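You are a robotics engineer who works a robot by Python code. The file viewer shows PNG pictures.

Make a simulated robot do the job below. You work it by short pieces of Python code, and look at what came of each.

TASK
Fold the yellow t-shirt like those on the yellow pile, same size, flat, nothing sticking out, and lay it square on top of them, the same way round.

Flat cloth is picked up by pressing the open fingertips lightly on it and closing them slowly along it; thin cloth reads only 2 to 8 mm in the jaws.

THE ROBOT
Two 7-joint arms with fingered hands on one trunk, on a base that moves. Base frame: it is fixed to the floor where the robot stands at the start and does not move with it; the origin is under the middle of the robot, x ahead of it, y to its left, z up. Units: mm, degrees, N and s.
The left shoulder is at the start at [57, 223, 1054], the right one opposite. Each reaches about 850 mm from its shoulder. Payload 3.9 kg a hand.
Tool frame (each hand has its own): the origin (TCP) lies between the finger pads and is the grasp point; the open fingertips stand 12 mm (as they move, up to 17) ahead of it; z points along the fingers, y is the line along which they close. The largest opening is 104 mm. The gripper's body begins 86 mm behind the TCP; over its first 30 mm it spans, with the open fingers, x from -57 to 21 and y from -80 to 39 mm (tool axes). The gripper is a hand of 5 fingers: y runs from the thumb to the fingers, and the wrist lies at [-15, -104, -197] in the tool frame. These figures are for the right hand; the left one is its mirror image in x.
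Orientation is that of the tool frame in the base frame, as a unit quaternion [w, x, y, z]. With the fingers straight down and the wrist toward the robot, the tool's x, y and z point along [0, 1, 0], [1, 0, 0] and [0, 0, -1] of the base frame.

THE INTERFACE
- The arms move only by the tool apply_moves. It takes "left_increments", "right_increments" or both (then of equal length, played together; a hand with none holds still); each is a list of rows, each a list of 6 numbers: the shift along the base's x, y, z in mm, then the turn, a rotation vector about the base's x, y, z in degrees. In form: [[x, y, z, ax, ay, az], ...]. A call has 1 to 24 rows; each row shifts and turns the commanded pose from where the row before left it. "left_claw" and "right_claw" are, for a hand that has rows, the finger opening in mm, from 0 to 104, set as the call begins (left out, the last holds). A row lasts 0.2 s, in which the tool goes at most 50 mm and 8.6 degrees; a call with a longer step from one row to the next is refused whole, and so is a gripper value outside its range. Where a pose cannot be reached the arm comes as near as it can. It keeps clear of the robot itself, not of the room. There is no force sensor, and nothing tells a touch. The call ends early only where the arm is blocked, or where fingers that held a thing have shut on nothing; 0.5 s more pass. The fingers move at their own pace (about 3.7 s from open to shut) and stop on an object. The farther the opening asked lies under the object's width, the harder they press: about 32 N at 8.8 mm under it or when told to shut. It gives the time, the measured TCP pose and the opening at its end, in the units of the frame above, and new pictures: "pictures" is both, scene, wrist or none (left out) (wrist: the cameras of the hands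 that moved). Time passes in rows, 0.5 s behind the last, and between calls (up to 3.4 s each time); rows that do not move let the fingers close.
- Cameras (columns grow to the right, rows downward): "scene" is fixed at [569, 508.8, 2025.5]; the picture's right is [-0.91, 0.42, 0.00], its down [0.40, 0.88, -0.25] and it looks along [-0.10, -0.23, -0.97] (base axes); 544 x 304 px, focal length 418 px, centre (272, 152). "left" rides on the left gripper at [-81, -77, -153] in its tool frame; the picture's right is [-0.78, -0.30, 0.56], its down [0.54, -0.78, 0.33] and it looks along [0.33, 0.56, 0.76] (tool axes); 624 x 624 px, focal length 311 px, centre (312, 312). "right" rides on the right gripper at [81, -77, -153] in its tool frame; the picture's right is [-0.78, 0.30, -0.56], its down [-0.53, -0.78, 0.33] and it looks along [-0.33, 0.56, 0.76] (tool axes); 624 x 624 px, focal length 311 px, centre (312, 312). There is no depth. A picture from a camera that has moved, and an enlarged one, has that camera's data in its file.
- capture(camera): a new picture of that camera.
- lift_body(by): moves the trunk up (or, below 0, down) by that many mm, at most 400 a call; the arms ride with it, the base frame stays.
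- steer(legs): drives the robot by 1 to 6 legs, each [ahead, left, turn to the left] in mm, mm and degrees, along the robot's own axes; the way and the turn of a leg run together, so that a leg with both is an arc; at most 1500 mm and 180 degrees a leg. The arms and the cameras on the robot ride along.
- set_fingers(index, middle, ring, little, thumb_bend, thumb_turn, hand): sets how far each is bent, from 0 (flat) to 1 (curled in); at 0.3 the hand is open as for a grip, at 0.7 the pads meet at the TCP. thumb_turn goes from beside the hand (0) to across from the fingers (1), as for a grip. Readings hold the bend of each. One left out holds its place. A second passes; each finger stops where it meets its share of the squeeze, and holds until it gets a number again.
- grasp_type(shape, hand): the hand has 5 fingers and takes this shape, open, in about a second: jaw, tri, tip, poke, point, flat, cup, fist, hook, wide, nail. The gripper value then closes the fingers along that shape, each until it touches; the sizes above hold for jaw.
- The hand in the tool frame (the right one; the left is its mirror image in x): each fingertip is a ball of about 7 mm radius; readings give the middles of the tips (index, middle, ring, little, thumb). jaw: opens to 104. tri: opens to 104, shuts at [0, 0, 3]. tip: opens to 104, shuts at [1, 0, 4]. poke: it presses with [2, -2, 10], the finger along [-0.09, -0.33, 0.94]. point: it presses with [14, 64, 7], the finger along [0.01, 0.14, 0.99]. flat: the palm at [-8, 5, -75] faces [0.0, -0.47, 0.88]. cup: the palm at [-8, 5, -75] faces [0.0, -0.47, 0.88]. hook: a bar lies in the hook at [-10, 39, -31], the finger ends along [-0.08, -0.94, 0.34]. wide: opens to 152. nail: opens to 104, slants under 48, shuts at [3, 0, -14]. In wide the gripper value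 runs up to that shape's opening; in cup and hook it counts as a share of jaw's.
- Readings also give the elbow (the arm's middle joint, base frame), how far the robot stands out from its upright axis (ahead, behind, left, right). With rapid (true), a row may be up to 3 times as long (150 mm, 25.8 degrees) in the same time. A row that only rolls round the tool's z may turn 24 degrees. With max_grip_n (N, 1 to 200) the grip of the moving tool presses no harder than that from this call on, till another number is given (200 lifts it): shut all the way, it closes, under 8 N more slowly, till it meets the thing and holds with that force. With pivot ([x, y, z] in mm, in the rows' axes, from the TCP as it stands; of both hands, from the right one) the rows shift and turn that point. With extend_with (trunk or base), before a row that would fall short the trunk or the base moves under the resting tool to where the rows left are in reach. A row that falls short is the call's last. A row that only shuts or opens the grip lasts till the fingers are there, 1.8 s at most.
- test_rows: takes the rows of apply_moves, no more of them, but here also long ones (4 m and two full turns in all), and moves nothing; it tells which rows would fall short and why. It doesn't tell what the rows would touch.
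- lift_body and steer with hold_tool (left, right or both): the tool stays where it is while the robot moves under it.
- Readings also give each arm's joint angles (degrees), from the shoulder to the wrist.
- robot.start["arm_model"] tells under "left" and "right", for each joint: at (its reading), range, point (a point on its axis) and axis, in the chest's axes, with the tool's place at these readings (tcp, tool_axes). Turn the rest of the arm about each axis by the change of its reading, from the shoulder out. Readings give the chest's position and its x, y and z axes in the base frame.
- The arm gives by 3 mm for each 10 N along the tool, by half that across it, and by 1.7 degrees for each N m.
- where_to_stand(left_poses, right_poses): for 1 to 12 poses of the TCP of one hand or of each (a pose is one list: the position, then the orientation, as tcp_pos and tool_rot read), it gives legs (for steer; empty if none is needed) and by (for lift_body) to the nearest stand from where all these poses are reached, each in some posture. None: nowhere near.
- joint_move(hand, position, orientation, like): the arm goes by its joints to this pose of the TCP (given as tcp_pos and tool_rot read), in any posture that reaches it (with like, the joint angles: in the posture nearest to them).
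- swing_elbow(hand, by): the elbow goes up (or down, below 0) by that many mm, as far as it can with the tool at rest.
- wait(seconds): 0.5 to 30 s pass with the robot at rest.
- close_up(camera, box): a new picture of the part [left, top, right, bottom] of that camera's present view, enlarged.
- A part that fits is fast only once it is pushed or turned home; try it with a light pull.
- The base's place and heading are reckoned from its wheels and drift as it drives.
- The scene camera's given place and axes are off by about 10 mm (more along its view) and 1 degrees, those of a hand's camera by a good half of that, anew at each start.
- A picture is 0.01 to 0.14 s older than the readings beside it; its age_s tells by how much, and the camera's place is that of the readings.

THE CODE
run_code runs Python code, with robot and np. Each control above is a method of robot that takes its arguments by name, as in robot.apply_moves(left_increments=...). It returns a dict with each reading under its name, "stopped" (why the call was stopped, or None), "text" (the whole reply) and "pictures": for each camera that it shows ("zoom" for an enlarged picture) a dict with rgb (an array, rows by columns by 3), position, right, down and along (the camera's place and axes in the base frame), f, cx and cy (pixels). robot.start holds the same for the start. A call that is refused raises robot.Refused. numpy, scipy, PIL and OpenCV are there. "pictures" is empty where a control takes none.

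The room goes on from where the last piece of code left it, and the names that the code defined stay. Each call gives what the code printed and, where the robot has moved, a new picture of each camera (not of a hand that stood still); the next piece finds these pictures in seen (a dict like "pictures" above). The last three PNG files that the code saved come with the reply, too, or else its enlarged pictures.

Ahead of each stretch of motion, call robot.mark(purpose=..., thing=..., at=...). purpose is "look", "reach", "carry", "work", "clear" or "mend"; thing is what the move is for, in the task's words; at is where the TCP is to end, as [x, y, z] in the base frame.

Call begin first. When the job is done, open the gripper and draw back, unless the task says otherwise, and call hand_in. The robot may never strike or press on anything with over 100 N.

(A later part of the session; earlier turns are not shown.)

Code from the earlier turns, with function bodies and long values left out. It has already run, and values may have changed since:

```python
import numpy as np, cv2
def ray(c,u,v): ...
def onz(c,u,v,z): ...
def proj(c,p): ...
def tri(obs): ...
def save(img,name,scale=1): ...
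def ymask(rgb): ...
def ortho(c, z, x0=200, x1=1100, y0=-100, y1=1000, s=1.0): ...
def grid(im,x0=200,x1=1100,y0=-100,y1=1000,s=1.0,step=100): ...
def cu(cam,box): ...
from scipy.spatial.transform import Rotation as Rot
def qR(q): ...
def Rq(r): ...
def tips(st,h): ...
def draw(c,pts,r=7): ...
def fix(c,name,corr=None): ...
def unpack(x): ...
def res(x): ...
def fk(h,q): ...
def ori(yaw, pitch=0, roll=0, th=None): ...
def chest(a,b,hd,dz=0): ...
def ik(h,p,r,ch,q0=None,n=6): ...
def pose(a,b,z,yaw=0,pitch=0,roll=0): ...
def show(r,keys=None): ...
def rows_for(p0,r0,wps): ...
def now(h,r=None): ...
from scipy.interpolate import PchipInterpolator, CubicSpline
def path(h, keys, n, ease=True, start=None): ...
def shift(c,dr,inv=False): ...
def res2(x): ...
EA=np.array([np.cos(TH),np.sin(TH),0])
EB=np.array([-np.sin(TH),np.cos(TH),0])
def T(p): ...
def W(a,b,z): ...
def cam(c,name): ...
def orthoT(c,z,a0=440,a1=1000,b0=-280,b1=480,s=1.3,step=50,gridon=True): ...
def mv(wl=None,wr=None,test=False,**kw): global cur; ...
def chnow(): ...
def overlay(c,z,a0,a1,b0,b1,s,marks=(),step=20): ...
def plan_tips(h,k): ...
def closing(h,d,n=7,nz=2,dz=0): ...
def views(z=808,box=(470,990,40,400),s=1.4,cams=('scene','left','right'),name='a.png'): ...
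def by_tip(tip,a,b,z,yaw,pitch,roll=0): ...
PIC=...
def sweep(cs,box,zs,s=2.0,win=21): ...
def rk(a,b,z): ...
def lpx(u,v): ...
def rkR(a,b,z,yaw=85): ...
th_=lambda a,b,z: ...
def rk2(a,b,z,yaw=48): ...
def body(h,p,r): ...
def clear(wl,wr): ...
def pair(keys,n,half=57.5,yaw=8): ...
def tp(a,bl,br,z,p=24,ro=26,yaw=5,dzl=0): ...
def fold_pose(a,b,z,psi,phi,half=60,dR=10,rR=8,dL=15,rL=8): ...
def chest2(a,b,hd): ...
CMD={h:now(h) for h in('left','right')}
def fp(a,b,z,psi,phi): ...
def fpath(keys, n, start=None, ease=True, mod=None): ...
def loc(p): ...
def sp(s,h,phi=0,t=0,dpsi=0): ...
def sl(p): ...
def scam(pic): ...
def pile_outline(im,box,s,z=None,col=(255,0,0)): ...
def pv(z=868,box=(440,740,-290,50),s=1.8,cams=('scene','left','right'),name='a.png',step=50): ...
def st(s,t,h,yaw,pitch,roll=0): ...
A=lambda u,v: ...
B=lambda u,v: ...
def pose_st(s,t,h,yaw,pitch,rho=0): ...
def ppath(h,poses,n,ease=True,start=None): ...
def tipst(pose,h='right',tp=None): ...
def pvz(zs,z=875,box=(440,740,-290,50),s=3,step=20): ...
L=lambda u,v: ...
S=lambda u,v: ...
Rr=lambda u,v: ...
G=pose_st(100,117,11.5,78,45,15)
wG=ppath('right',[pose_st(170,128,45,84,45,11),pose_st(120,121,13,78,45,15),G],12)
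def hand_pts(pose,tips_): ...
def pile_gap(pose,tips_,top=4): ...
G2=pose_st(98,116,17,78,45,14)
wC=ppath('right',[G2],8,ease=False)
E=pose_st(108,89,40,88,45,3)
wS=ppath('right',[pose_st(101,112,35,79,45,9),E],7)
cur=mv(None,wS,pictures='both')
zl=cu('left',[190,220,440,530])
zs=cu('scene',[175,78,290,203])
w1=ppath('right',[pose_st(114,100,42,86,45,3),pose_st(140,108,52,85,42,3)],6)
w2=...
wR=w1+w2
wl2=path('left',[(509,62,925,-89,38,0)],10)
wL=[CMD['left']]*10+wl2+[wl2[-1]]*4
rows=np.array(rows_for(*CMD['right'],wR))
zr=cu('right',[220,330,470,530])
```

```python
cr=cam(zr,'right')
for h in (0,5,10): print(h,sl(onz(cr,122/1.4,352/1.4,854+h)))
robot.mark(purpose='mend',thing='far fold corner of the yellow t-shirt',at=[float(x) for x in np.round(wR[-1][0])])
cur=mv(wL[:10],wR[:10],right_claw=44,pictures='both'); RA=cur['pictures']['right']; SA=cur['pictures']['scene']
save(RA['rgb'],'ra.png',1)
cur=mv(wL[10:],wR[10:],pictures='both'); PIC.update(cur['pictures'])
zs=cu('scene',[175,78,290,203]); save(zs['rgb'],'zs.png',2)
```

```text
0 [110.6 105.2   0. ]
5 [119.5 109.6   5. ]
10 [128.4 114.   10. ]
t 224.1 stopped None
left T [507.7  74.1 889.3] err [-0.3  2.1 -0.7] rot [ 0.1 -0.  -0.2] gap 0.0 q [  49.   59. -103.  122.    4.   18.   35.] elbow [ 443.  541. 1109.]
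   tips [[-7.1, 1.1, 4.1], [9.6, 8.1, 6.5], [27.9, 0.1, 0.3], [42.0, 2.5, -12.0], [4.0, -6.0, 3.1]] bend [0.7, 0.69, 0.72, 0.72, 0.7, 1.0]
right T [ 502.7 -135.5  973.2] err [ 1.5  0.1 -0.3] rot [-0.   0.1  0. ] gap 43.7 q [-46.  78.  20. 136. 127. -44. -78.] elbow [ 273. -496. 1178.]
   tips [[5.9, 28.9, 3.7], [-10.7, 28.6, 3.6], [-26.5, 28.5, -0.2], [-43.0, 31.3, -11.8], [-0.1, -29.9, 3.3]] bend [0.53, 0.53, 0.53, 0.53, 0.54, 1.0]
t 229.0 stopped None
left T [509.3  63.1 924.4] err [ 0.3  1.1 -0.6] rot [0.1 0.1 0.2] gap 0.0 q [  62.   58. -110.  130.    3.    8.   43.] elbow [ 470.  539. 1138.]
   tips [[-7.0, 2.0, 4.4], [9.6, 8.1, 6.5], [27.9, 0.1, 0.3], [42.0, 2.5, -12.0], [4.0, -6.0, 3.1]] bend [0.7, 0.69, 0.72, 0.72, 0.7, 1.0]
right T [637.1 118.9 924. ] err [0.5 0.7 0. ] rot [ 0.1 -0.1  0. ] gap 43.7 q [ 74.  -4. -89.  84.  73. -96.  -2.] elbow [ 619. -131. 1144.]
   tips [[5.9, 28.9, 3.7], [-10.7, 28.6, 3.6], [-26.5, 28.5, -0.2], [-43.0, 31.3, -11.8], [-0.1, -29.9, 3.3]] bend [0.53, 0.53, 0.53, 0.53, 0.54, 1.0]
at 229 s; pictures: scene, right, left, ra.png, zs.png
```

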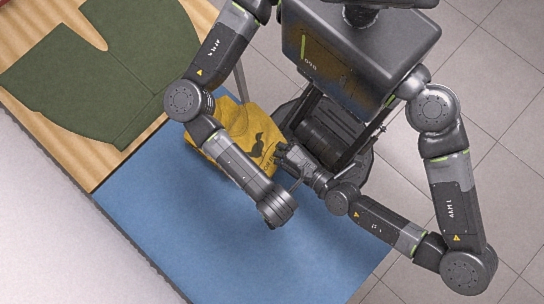

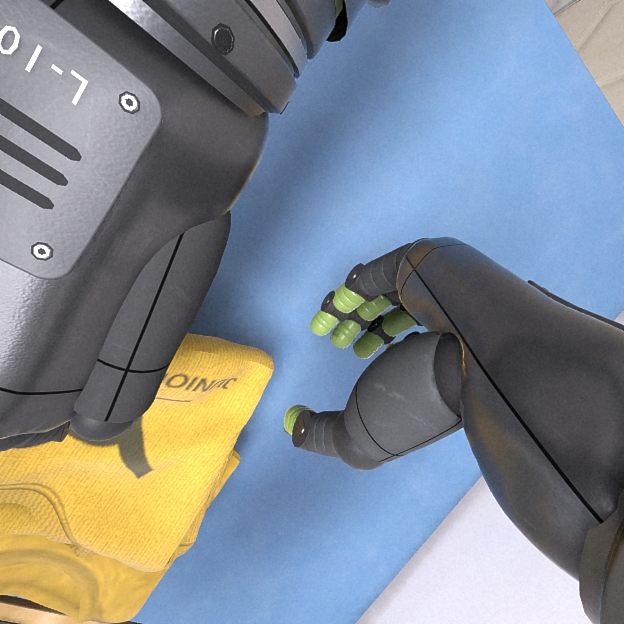

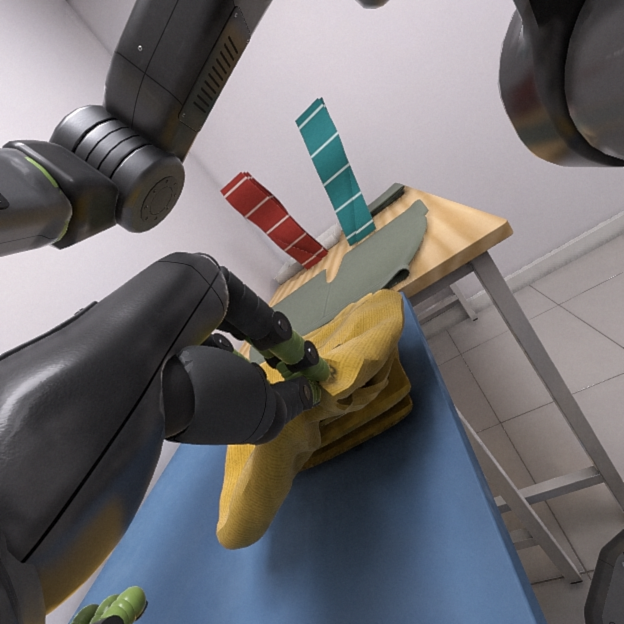

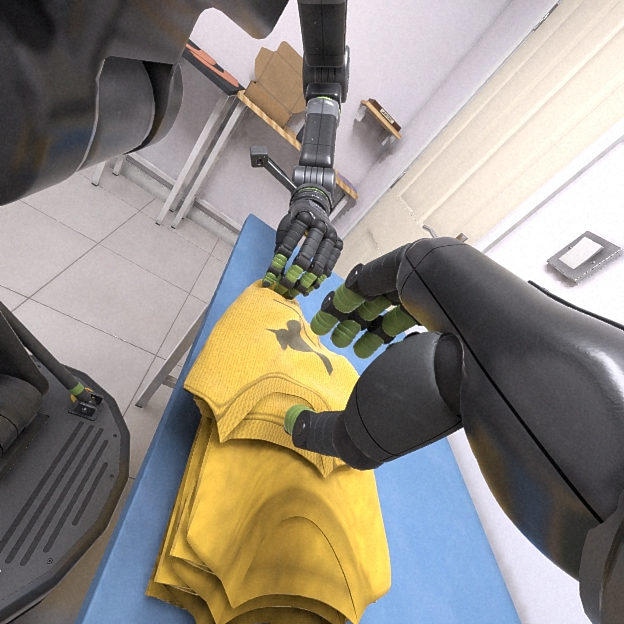

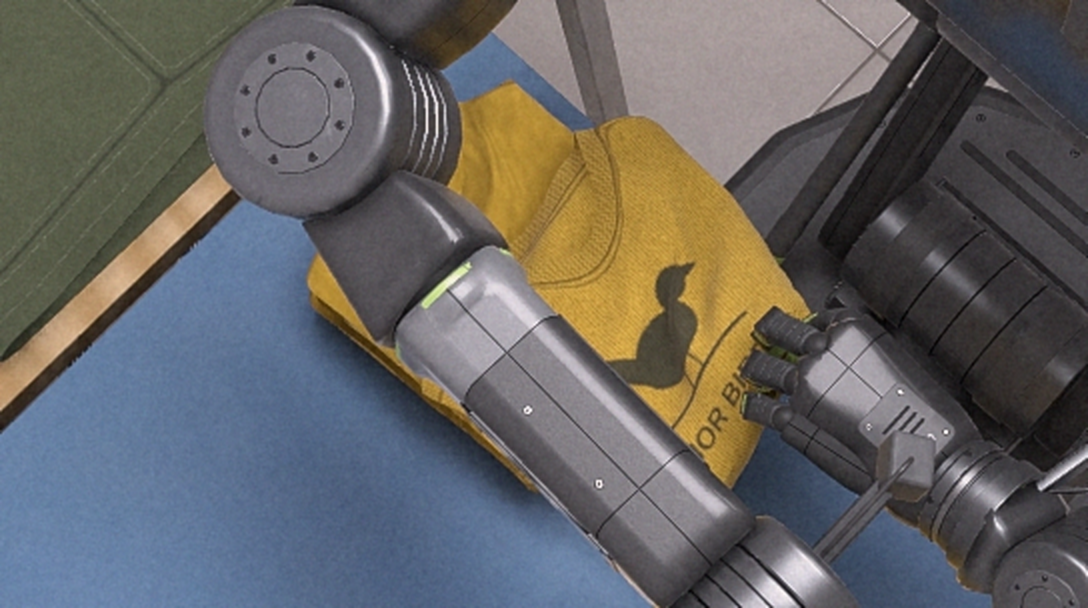

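```python
zr=cu('right',[150,310,310,470]); save(zr['rgb'],'zr.png',1.3)
zl=cu('left',[190,380,370,560]); save(zl['rgb'],'zl.png',1.3)
cr=cam(PIC['right'],'right'); cl=cam(PIC['left'],'left')
p,e=tri([(cr,273,360),(cl,226,546)]); print(np.round(T(p),1),e)
print(T(cr['position']),T(cl['position']))
```

```text
[635.8  86.4 853.2] [array([ 0.2, -0.1]), array([ 0.1, -0.3])]
[ 556.05689733  160.87780875 1084.42906015] [422.84312683 209.05130129 998.31703366]
at 229 s; pictures: zr.png, zl.png
```

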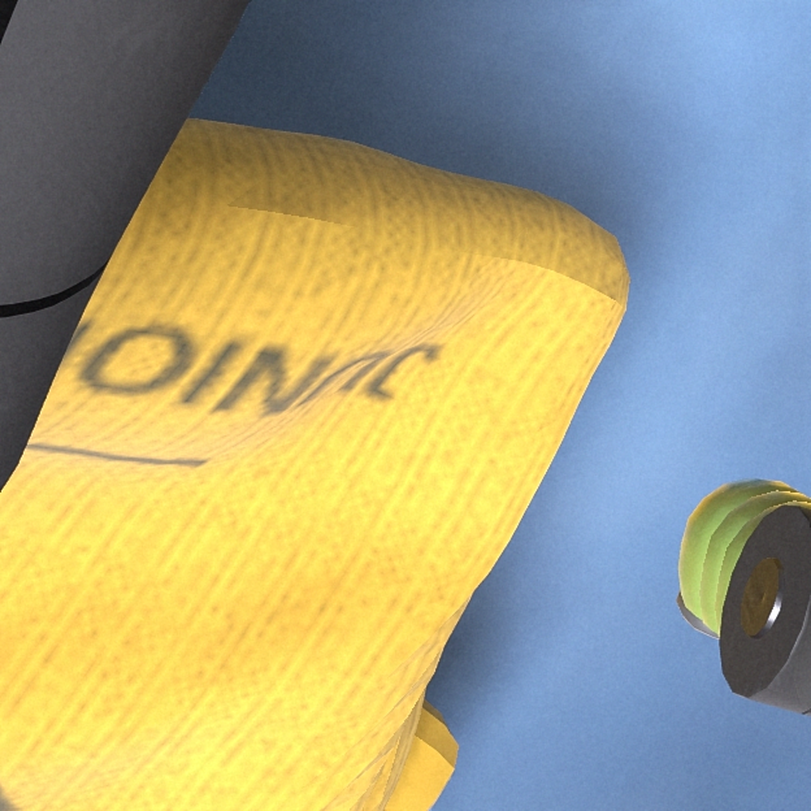

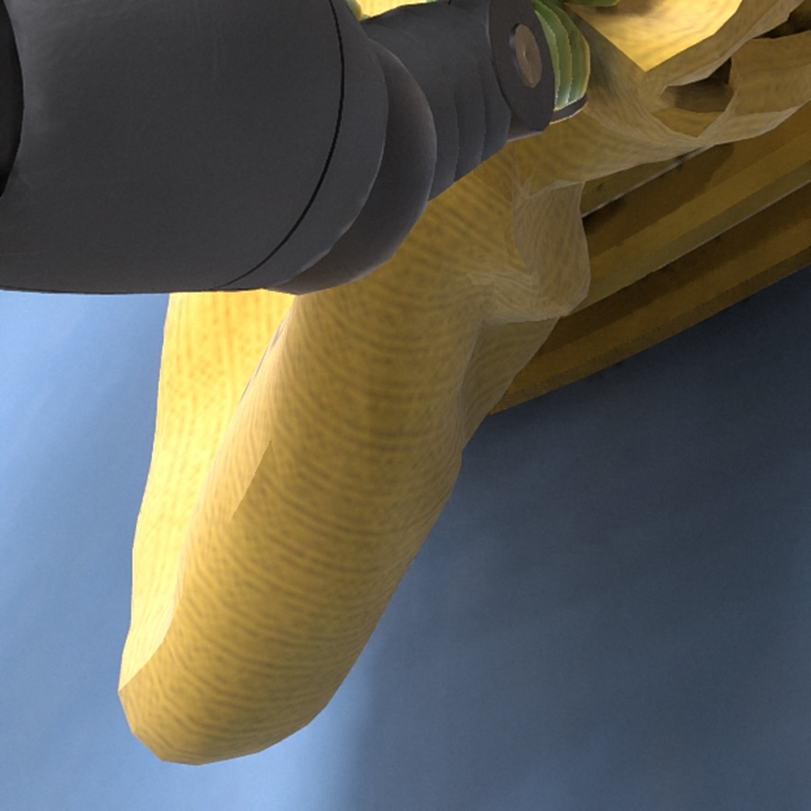

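```python
import matplotlib
```

```text
Traceback (most recent call last):
  File "code130", line 2, in <module>
    import matplotlib
ModuleNotFoundError: No module named 'matplotlib'
at 229 s; pictures: none, as the robot has not moved
```

```python
zs=cu('scene',[235,140,285,190]); save(zs['rgb'],'zs.png',2)
cs=scam(zs); cr=cam(zr,'right'); cl=cam(zl,'left')
def section(c,pts,a,k=1.3):
    # curve in plane a=const swept by the rays through a silhouette polyline
    P=np.array(pts,float)/k; out=[]
    for i in range(len(P)-1):
        for w in np.linspace(0,1,12):
            u,v=P[i]*(1-w)+P[i+1]*w; o,d=ray(c,u,v); o_=T(o); d_=T(o+d)-o_
            lam=(a-o_[0])/d_[0]
            if lam>0: out.append((o_+lam*d_)[1:])
    return np.array(out)
silR=[(187,119),(290,132),(350,143),(420,166),(540,193),(590,216),(620,240)]
creaseR=[(230,208),(345,224),(480,256),(540,265),(622,302)]
textR=[(90,355),(135,362),(210,372),(268,385),(345,375),(410,365)]
silLbot=[(555,320),(490,415),(462,460),(420,545),(370,640),(320,715),(265,748),(200,764)]
silLtop=[(295,297),(235,410),(200,490),(178,580),(165,640),(122,690)]
im=np.full((700,1500,3),255,np.uint8)
for j,a in enumerate((590,605,620)):
    f=lambda q:(int(j*500+(120-q[0])*5),int((920-q[1])*6))
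    for b in range(20,121,10): cv2.line(im,f((b,920)),f((b,805)),(225,225,225),1); cv2.putText(im,str(b),f((b,916)),0,.35,(0,0,0))
    for z in range(810,921,10): cv2.line(im,f((120,z)),f((20,z)),(225,225,225),1); cv2.putText(im,str(z),f((120,z)),0,.35,(0,0,0))
    for c,pts,col in ((cr,silR,(255,0,0)),(cr,creaseR,(255,150,0)),(cr,textR,(0,0,0)),(cl,silLbot,(0,0,255)),(cl,silLtop,(0,160,0))):
        Q=section(c,pts,a); Q=Q[(Q[:,0]>20)&(Q[:,0]<120)&(Q[:,1]>805)&(Q[:,1]<920)]
        if len(Q)>1: cv2.polylines(im,[np.array([f(q) for q in Q],np.int32)],False,col,2)
save(im,'a.png')
```

```text
at 229 s; pictures: zs.png, a.png
```

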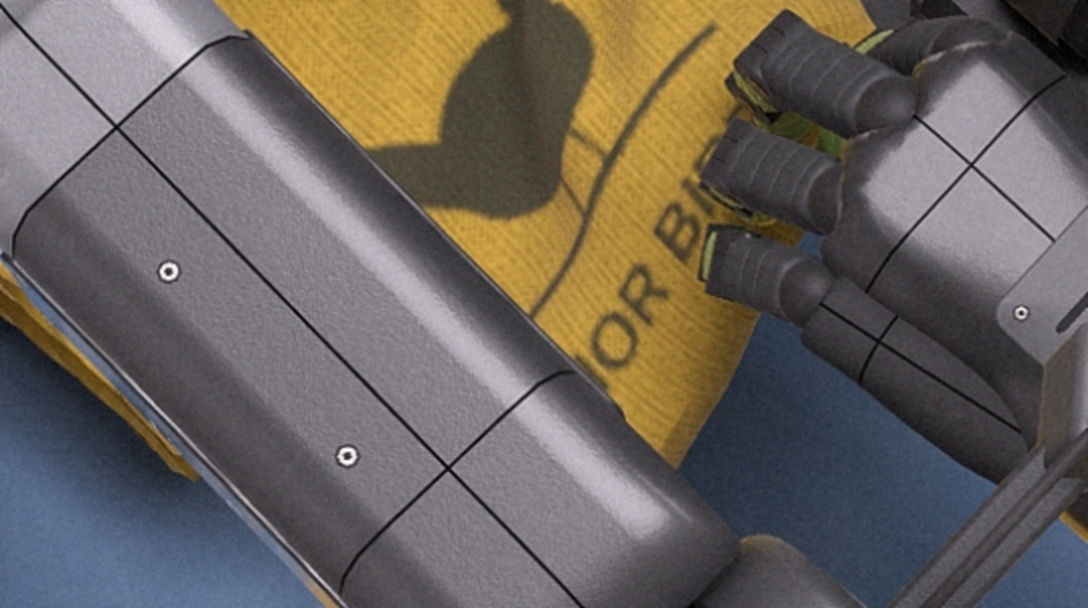

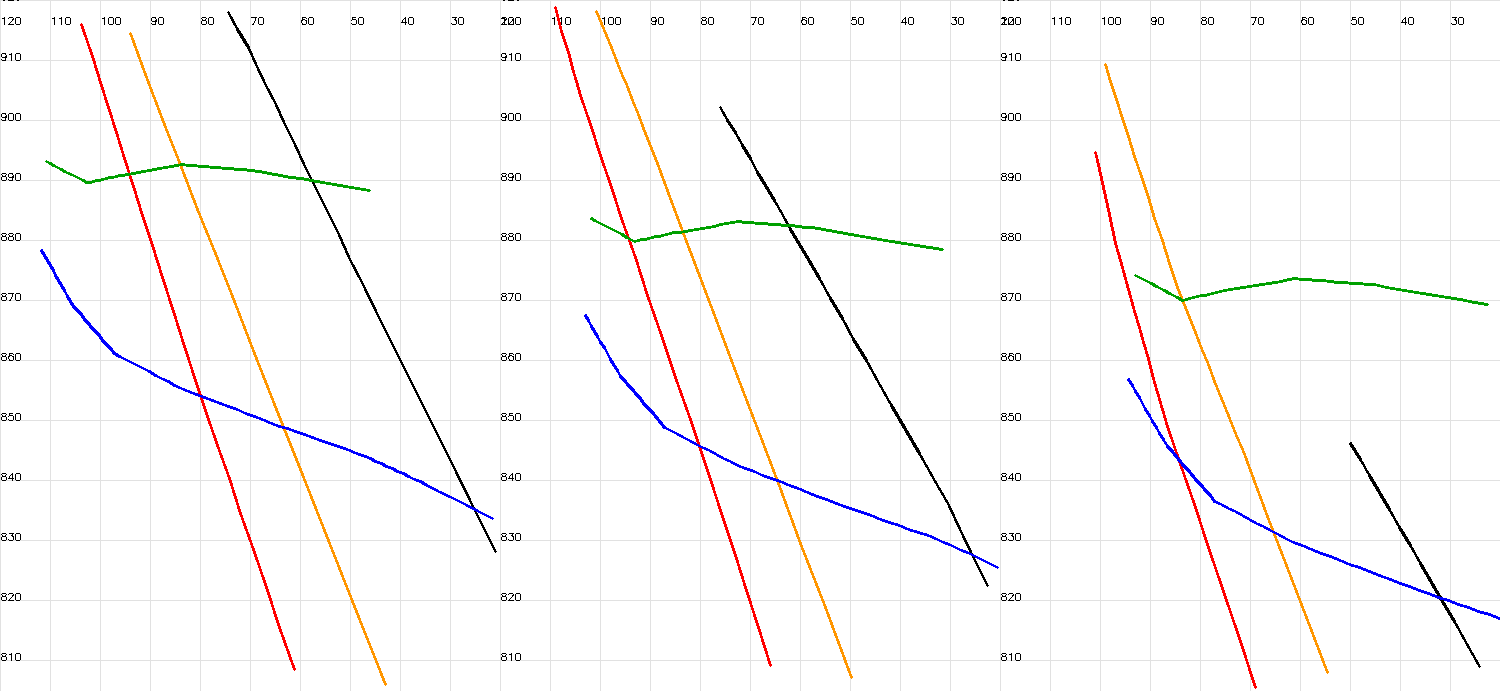

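```python
def pose_ab(a,b,z,yaw,pitch,rho=0):
    hd=np.cos(np.radians(yaw))*EA+np.sin(np.radians(yaw))*EB
    return W(a,b,z),Rot.from_rotvec(-np.radians(rho)*hd)*ori(yaw,pitch,0)
G=pose_ab(608,74,869.5,92,-41,-27)
zt=G[1].apply([0,0,1.]); pre=(G[0]-30*zt,pose_ab(608,74,870,92,-41,-22)[1])
wG=ppath('right',[pre,G],9)
print(clear([CMD['left']]*len(wG),wG)); r=mv(None,wG,test=True)
print([np.round(T(G[0]+G[1].apply(t))) for t in ([6,34,3.7],[-11,34,3.6],[-27,34,0],[-43,36,-12],[0,-35,3.3],[-45,55,-40])])
rows=np.array(rows_for(*CMD['right'],wG)); print(np.round(np.linalg.norm(rows[:,3:],axis=1),1))
```

```text
[37. 40. 43. 45. 46. 48. 47. 46. 45.]
every row is in reach
[array([590.,  97., 850.]), array([606.,  97., 842.]), array([621., 100., 837.]), array([638., 110., 837.]), array([618.,  46., 888.]), array([643., 143., 844.])]
[2.2 3.  3.6 4.  4.1 4.  2.8 2.  1.4]
at 229 s; pictures: scene
```

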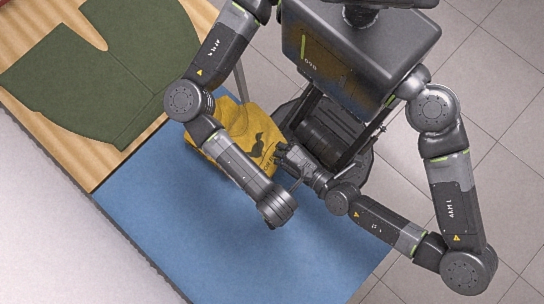

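```python
robot.mark(purpose='reach',thing='far fold corner of the yellow t-shirt',at=[float(x) for x in np.round(G[0])])
cur=mv(None,wG,right_claw=54,pictures='both'); PIC.update(cur['pictures'])
zr=cu('right',[215,290,385,460]); save(zr['rgb'],'zr.png',1.3)
zl=cu('left',[160,400,350,590]); save(zl['rgb'],'zl.png',1.3)
```

```text
t 231.2 stopped None
right T [608.3  75.3 868.9] err [ 0.3  1.3 -0.6] rot [ 0.1  0.2 -0.1] gap 53.4 q [ 66.  -1. -89.  70.  91. -96. -22.] elbow [ 605. -150. 1102.]
   tips [[6.1, 33.8, 4.3], [-10.3, 34.4, 3.9], [-26.9, 33.8, -0.3], [-42.6, 35.9, -11.8], [-0.4, -34.3, 3.2]] bend [0.49, 0.49, 0.5, 0.49, 0.49, 1.0]
at 231 s; pictures: scene, right, zr.png, zl.png
```

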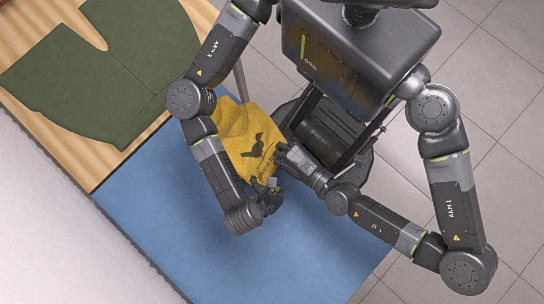

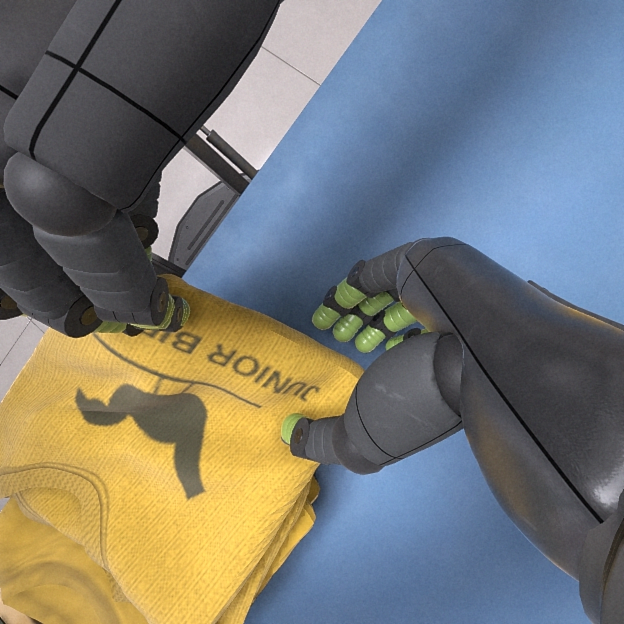

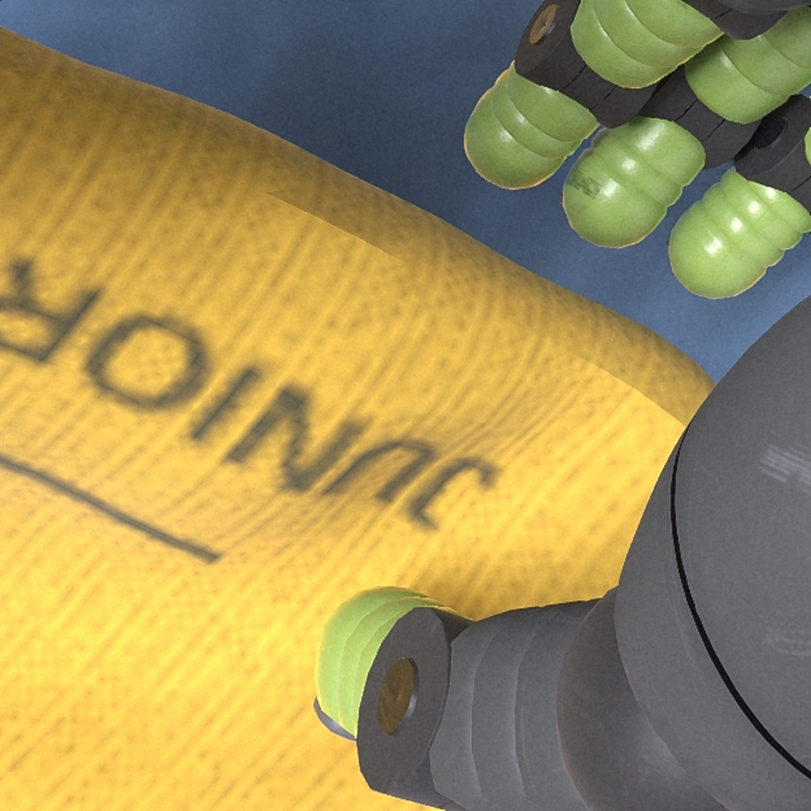

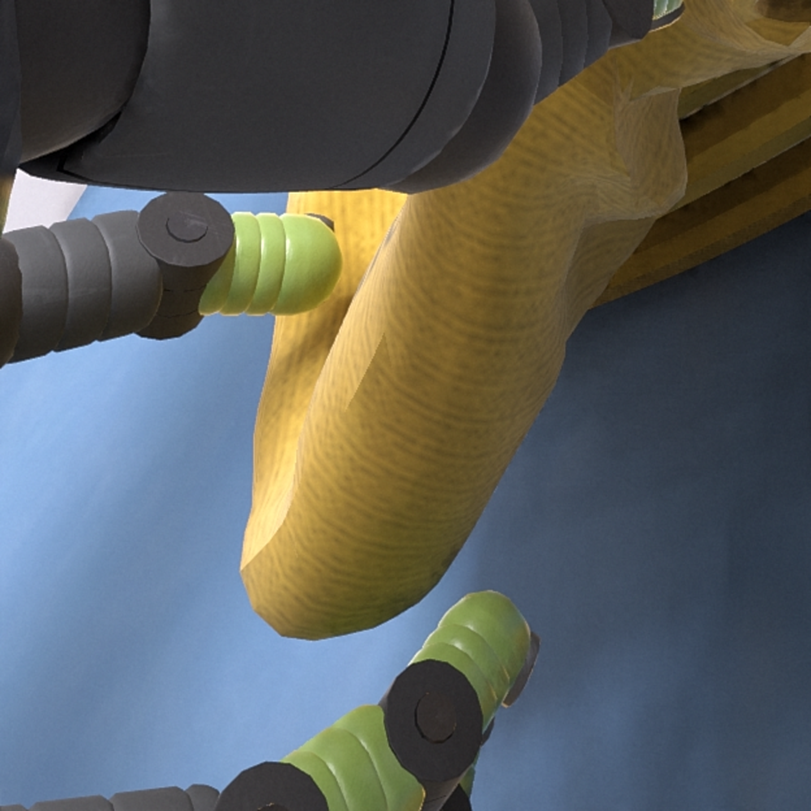

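```python
cur=mv(None,[CMD['right']]*10,right_claw=0,pictures='both'); PIC.update(cur['pictures'])
zr=cu('right',[215,290,385,460]); save(zr['rgb'],'zr.png',1.3)
zl=cu('left',[160,400,350,590]); save(zl['rgb'],'zl.png',1.3)
```

```text
t 235.6 stopped None
right T [608.8  74.9 869.1] err [ 0.8  0.9 -0.4] rot [ 0.2  0.1 -0.1] gap 0.0 q [ 67.  -1. -89.  70.  91. -96. -22.] elbow [ 605. -151. 1102.]
   tips [[5.4, 4.5, 5.1], [-14.1, 4.0, 5.0], [-28.0, 0.8, 1.2], [-43.0, 1.8, -12.2], [1.7, -13.2, 4.1]] bend [0.67, 0.7, 0.71, 0.72, 0.68, 1.0]
at 236 s; pictures: scene, right, zr.png, zl.png
```

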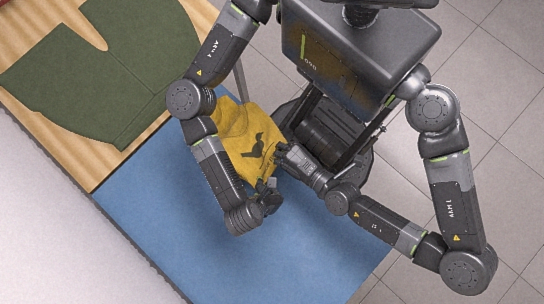

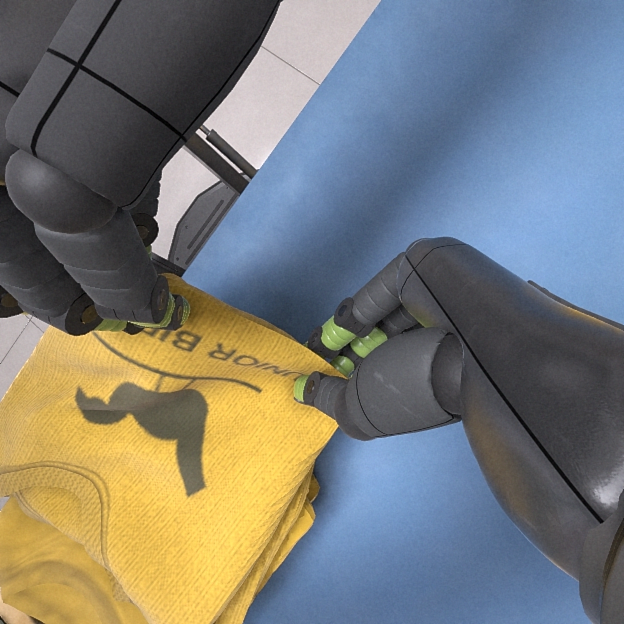

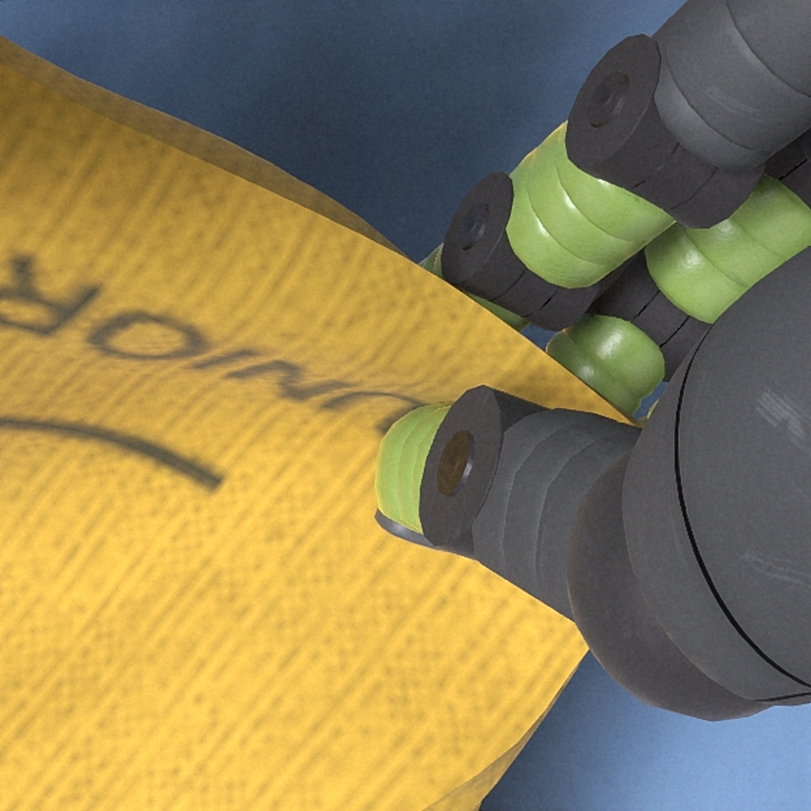

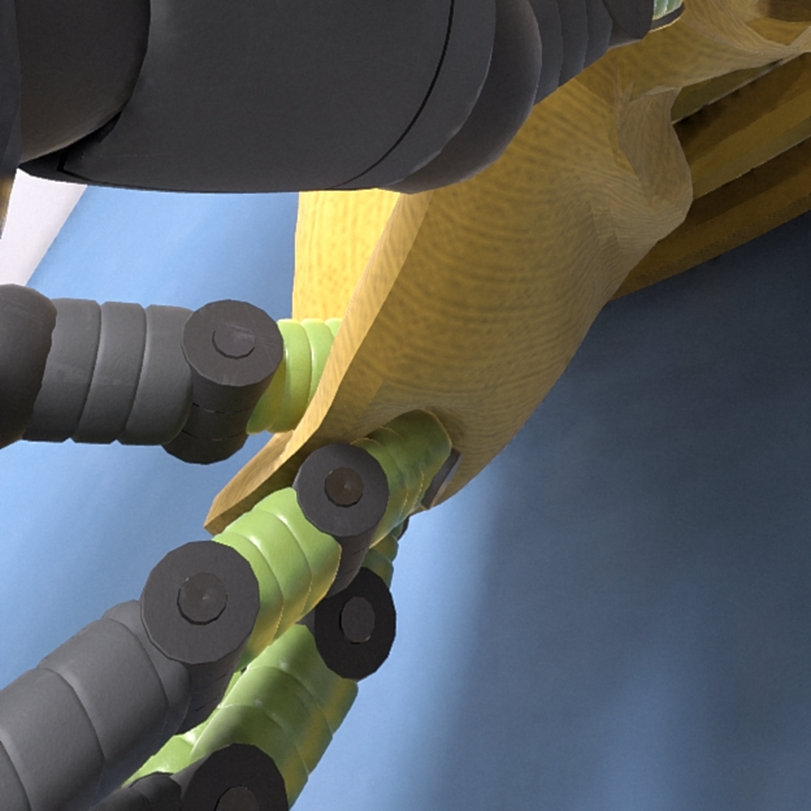

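```python
HALF=59.5; DEEP=8
def fpose(s,h,phi=0,t=0,dpsi=0):
    a,b,z,psi,phi=sp(s,h,phi,t,dpsi)
    l,r_=fold_pose(a,b,z,psi,phi,half=HALF,dR=0,rR=0,dL=0,rL=0)
    Rr_=ori(*r_[3:])
    return (W(*l[:3]),ori(*l[3:])),(W(*r_[:3])+DEEP*Rr_.apply([0,0,1.]),Rr_)
def lay(keys,n,start,ease=True):
    K=np.array([start]+list(keys),float)
    d=np.maximum(np.linalg.norm(np.diff(K[:,[0,1,3]],axis=0),axis=1),3*np.hypot(np.diff(K[:,2]),np.diff(K[:,4])))+1e-3
    s=np.r_[0,np.cumsum(d)]/d.sum(); f=PchipInterpolator(s,K)
    u=np.arange(1,n+1)/n
    if ease: u=.5*u+.5*u*u*(3-2*u)
    P=[fpose(*f(min(x,1.))) for x in u]
    return [p[0] for p in P],[p[1] for p in P]
K1=(-25,120,-28,14,0)
l1,r1=fpose(*K1)
n1=6
wl=ppath('left',[l1],n1,ease=False); wr=ppath('right',[r1],n1,ease=False)
KH=(250,224,0,0,0)
l2,r2=lay([(65,200,-10,5,0),(150,228,0,0,0),KH],14,K1,ease=False)
l2+= [l2[-1]]*0
wl+=l2; wr+=r2
print(np.round([np.linalg.norm(a[0]-b[0]) for a,b in zip(wl,wr)]))
print(clear(wl,wr))
for w,h in ((wl,'left'),(wr,'right')):
    rows=np.array(rows_for(*CMD[h],w)); print(np.round(np.linalg.norm(rows[:,:3],axis=1)),np.round(np.linalg.norm(rows[:,3:],axis=1),1))
l3,r3=lay([(215,196,-4,0,0),(170,168,-12,0,0),(118,131,-21,0,0),(16,34,-42,0,0)],4,KH)
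r=mv(wl+l3,wr+r3,test=True)
```

```text
[113. 113. 114. 115. 117. 119. 119. 119. 119. 119. 119. 119. 119. 119.
 119. 119. 119. 119. 119. 119.]
[43. 42. 41. 42. 40. 36. 36. 36. 36. 36. 36. 36. 36. 36. 36. 36. 36. 36.
 36. 36.]
[10. 10. 10. 10. 10. 10. 24. 23. 23. 22. 21. 21. 23. 23. 22. 22. 22. 22.
 22. 23.] [1.7 1.7 1.7 1.7 1.7 1.7 3.7 3.5 3.3 3.2 3.  2.9 3.3 3.  1.8 0.3 0.  0.
 0.  0. ]
[18. 18. 18. 18. 18. 18. 23. 23. 22. 22. 21. 21. 22. 23. 22. 22. 22. 22.
 22. 23.] [5.  5.  5.  5.  5.  5.  3.7 3.5 3.3 3.2 3.  2.9 3.3 3.  1.8 0.3 0.  0.
 0.  0. ]
every row is in reach
at 236 s; pictures: scene
```

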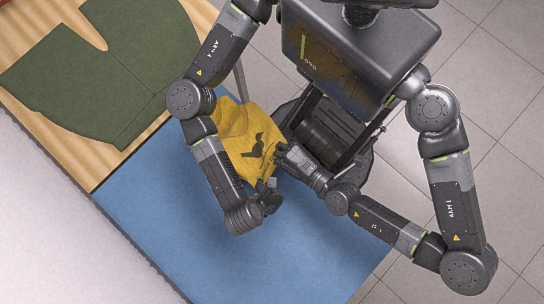

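```python
robot.mark(purpose='carry',thing='yellow t-shirt',at=[float(x) for x in np.round(wl[-1][0])])
cur=mv(wl,wr,pictures='both'); PIC.update(cur['pictures'])
zr=cu('right',[120,290,400,570]); save(zr['rgb'],'zr.png',1.3)
zl=cu('left',[150,290,430,570]); save(zl['rgb'],'zl.png',1.3)
zs=cu('scene',[150,50,280,190]); save(zs['rgb'],'zs.png',2)
```

```text
t 241.9 stopped None
left T [ 523.4 -244.7 1077.2] err [-0.1  0.5 -0.8] rot [-0.1 -0.   0.1] gap 0.0 q [102. -17. -91.  91.  87. -50.  24.] elbow [ 608.  158. 1295.]
   tips [[-7.0, 2.0, 4.4], [9.6, 8.1, 6.5], [27.9, 0.3, -0.1], [42.0, 2.5, -12.0], [4.0, -6.0, 3.1]] bend [0.7, 0.68, 0.72, 0.72, 0.7, 1.0]
right T [ 643.  -243.6 1068.8] err [ 0.4  0.1 -1.2] rot [-0.1 -0.1  0.1] gap 0.0 q [ 64.  75. -53. 110. 119. -82. -57.] elbow [ 400. -487. 1202.]
   tips [[6.5, 5.2, 4.8], [-11.4, 5.3, 6.6], [-27.9, 2.6, 1.2], [-43.0, 1.8, -12.2], [0.5, -10.9, 3.3]] bend [0.66, 0.69, 0.71, 0.72, 0.68, 1.0]
at 244 s; pictures: scene, right, left, zr.png, zl.png, zs.png
```

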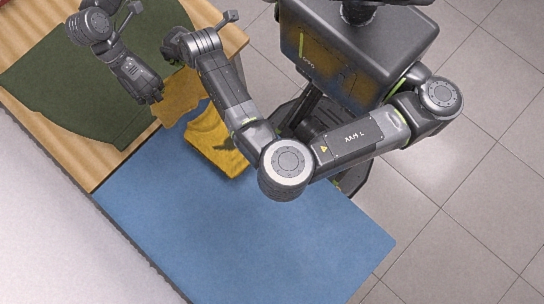

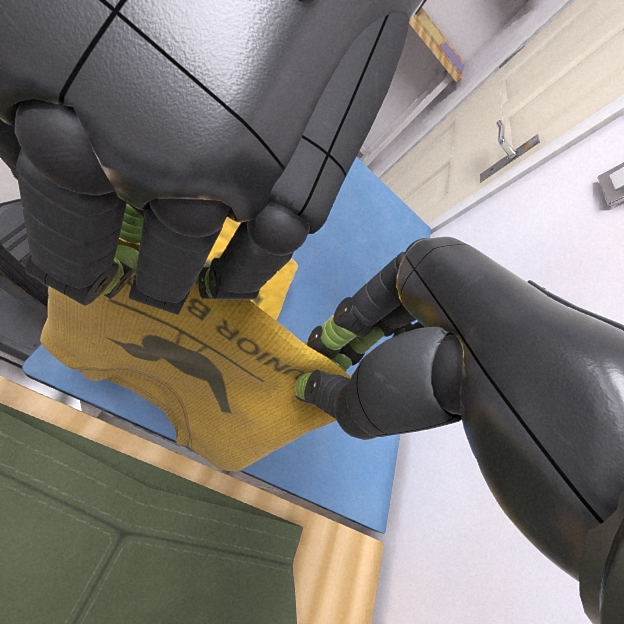

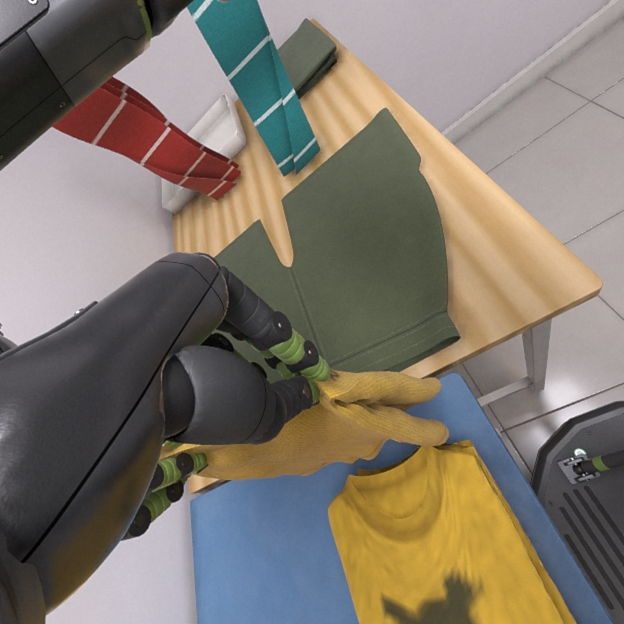

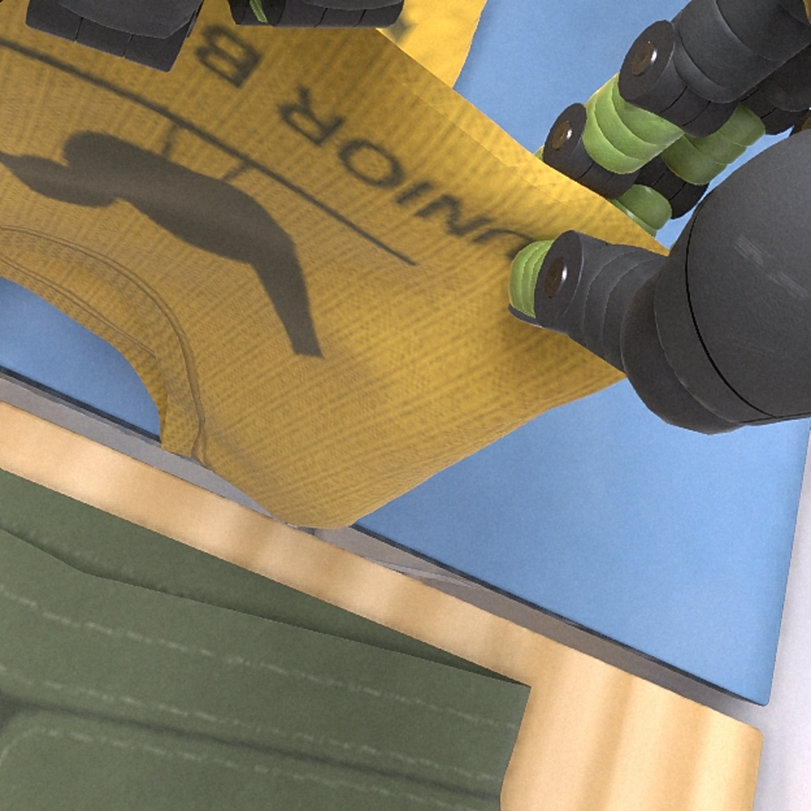

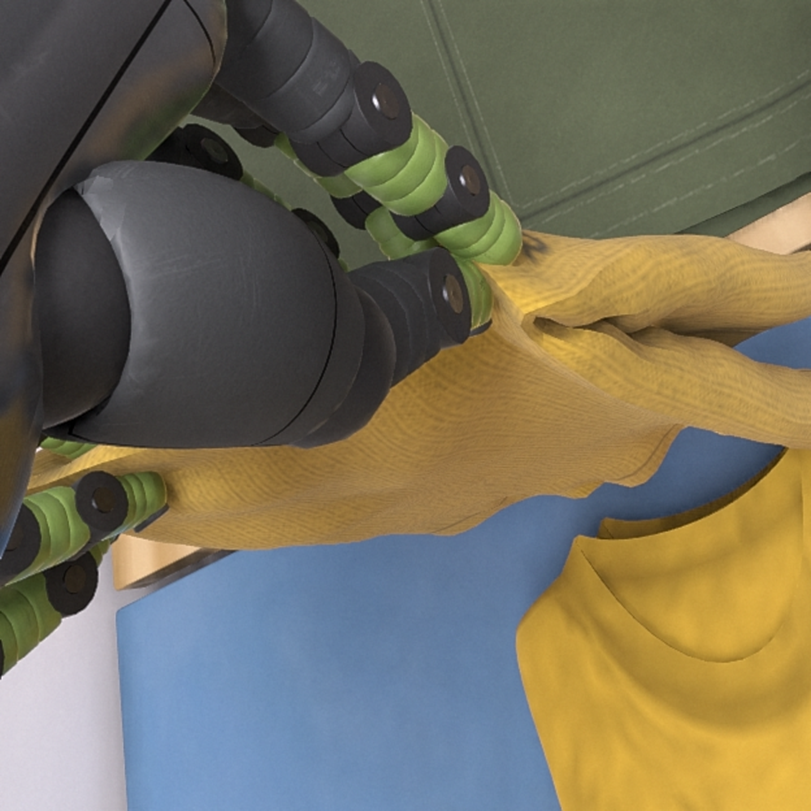

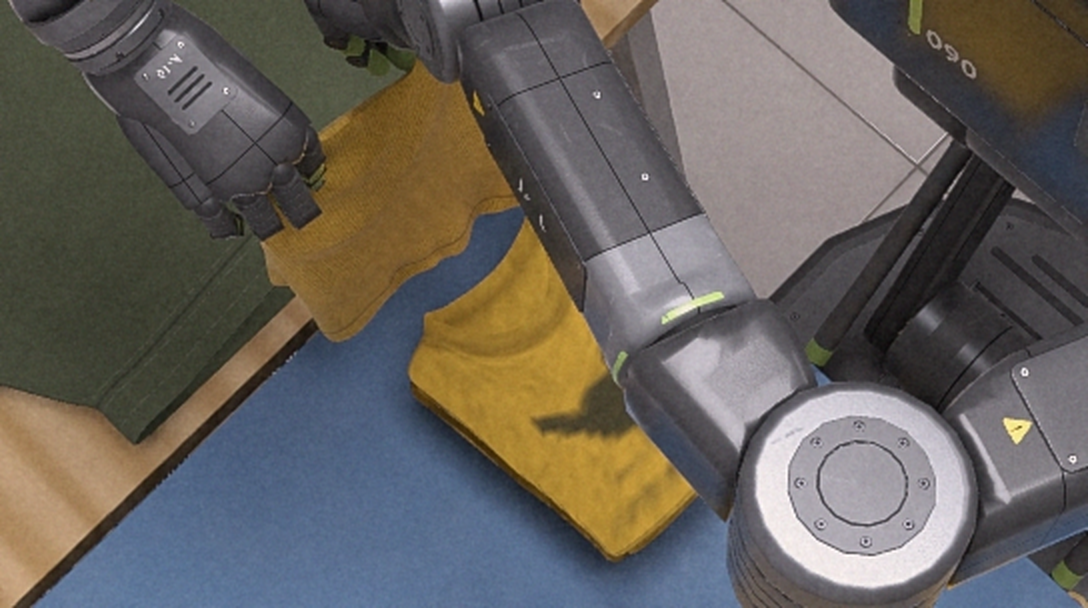

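```python
cs=scam(zs); cr=cam(zr,'right'); cl=cam(PIC['left'],'left'); cr0=cam(PIC['right'],'right'); clz=cam(zl,'left')
for z in (875,885,895):
    print(z,'hem far',sl(onz(cs,333/2,340/2,z)),'print far sh',sl(onz(cr,335/1.3,528/1.3,z)),'print near L',sl(onz(cl,441,387,z)),'print near R',sl(onz(cr0,47,358,z)),'hem near',sl(onz(cl,448,433,z)))
p,e=tri([(cl,441,387),(cr0,47,358)]); print('near sh',sl(p),e)
print('collar tips',sl(onz(cr,163/1.3,447/1.3,868)),sl(onz(cr0,88,380,868)))
box=(450,720,-260,40)
save(np.hstack([pile_outline(orthoT(c,852,*box,2.5,20),box,2.5) for c in (cs,cl)]),'a.png')
```

```text
875 hem far [ 244.3 -105.5   21. ] print far sh [ 301.2 -112.1   21. ] print near L [258.4  98.8  21. ] print near R [277.5  87.4  21. ] hem near [216.4  82.4  21. ]
885 hem far [ 240.1 -105.9   31. ] print far sh [ 302.  -108.2   31. ] print near L [256.1 100.1  31. ] print near R [278.9  85.5  31. ] hem near [215.3  84.2  31. ]
895 hem far [ 235.9 -106.2   41. ] print far sh [ 302.7 -104.3   41. ] print near L [253.8 101.3  41. ] print near R [280.4  83.5  41. ] hem near [214.2  85.9  41. ]
near sh [269.9  94.6 -23.5] [array([ 0.6, -1.6]), array([ 2.7, -0.4])]
collar tips [298.5 -46.2  14. ] [278.9  52.   14. ]
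at 244 s; pictures: a.png
```

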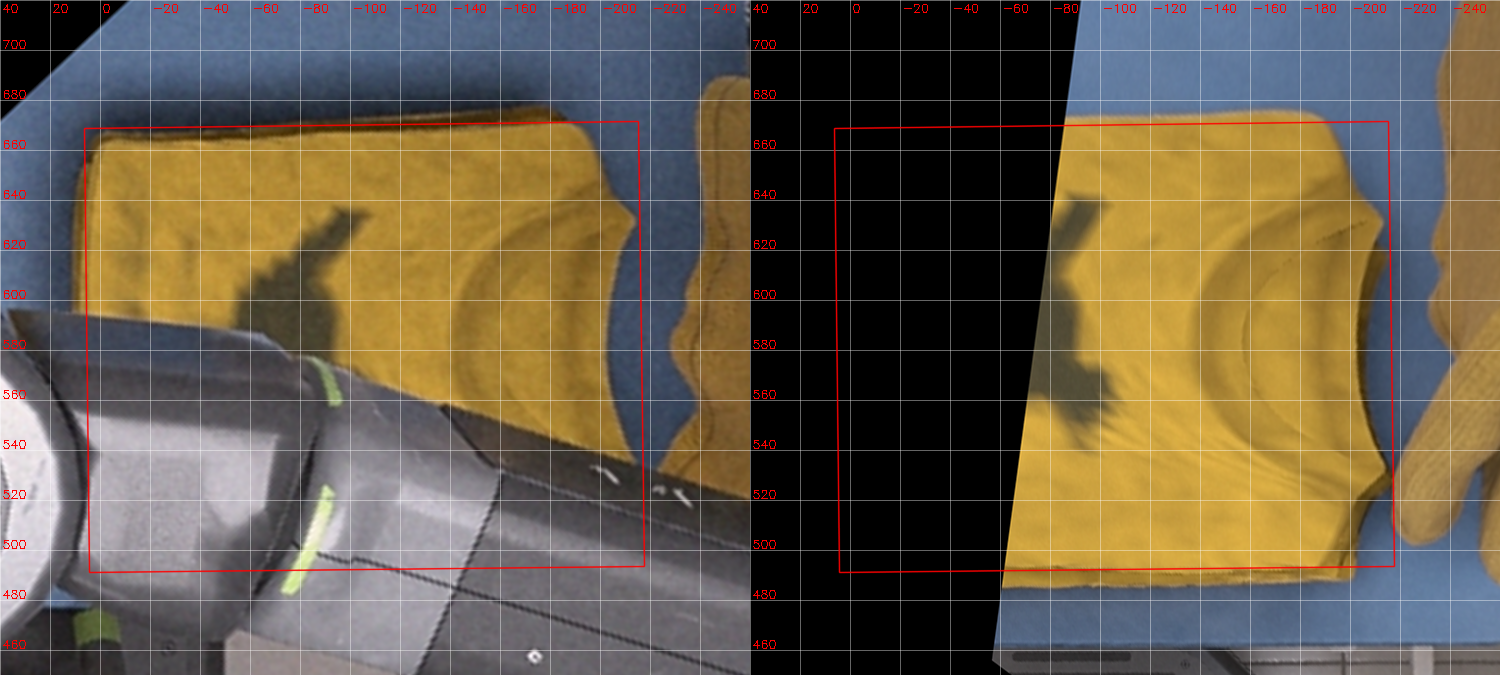

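```python
K2=(150,158,-10,5,0)
wl,wr=lay([(246,198,0,5,0),(232,182,0,6,0),(188,176,-2,6,0),K2],12,KH)
l3,r3=lay([(118,131,-21,4,0),(16,34,-42,2,0)],4,K2)
r=mv(wl+l3,wr+r3,test=True)
robot.mark(purpose='carry',thing='yellow t-shirt',at=[float(x) for x in np.round(l3[-1][0])])
cur=mv(wl,wr,pictures='both'); PIC.update(cur['pictures'])
zl=cu('left',[190,300,470,580]); save(zl['rgb'],'zl.png',1.3)
zs=cu('scene',[150,60,280,190]); save(zs['rgb'],'zs.png',2)
```

```text
every row is in reach
t 246.8 stopped None
left T [ 517.  -144.8 1011.2] err [-0.3  0.5 -0.8] rot [ 0.2  0.1 -0.1] gap 0.0 q [ 83.   5. -93. 118.  58. -49.  33.] elbow [ 630.  279. 1189.]
   tips [[-7.0, 2.0, 4.4], [9.6, 8.1, 6.5], [27.9, 0.3, -0.1], [42.0, 2.5, -12.0], [4.0, -6.0, 3.1]] bend [0.7, 0.68, 0.71, 0.72, 0.7, 1.0]
right T [ 637.8 -145.2 1003.4] err [ 1.5  0.  -0.7] rot [ 0.6 -0.2 -0. ] gap 0.0 q [ 66.  61. -64. 121.  97. -77. -35.] elbow [ 470. -451. 1169.]
   tips [[6.5, 5.2, 4.8], [-11.4, 5.3, 6.6], [-27.9, 2.6, 1.2], [-43.0, 1.8, -12.2], [1.0, -11.5, 2.8]] bend [0.67, 0.7, 0.71, 0.72, 0.68, 1.0]
at 247 s; pictures: scene, right, left, zl.png, zs.png
```

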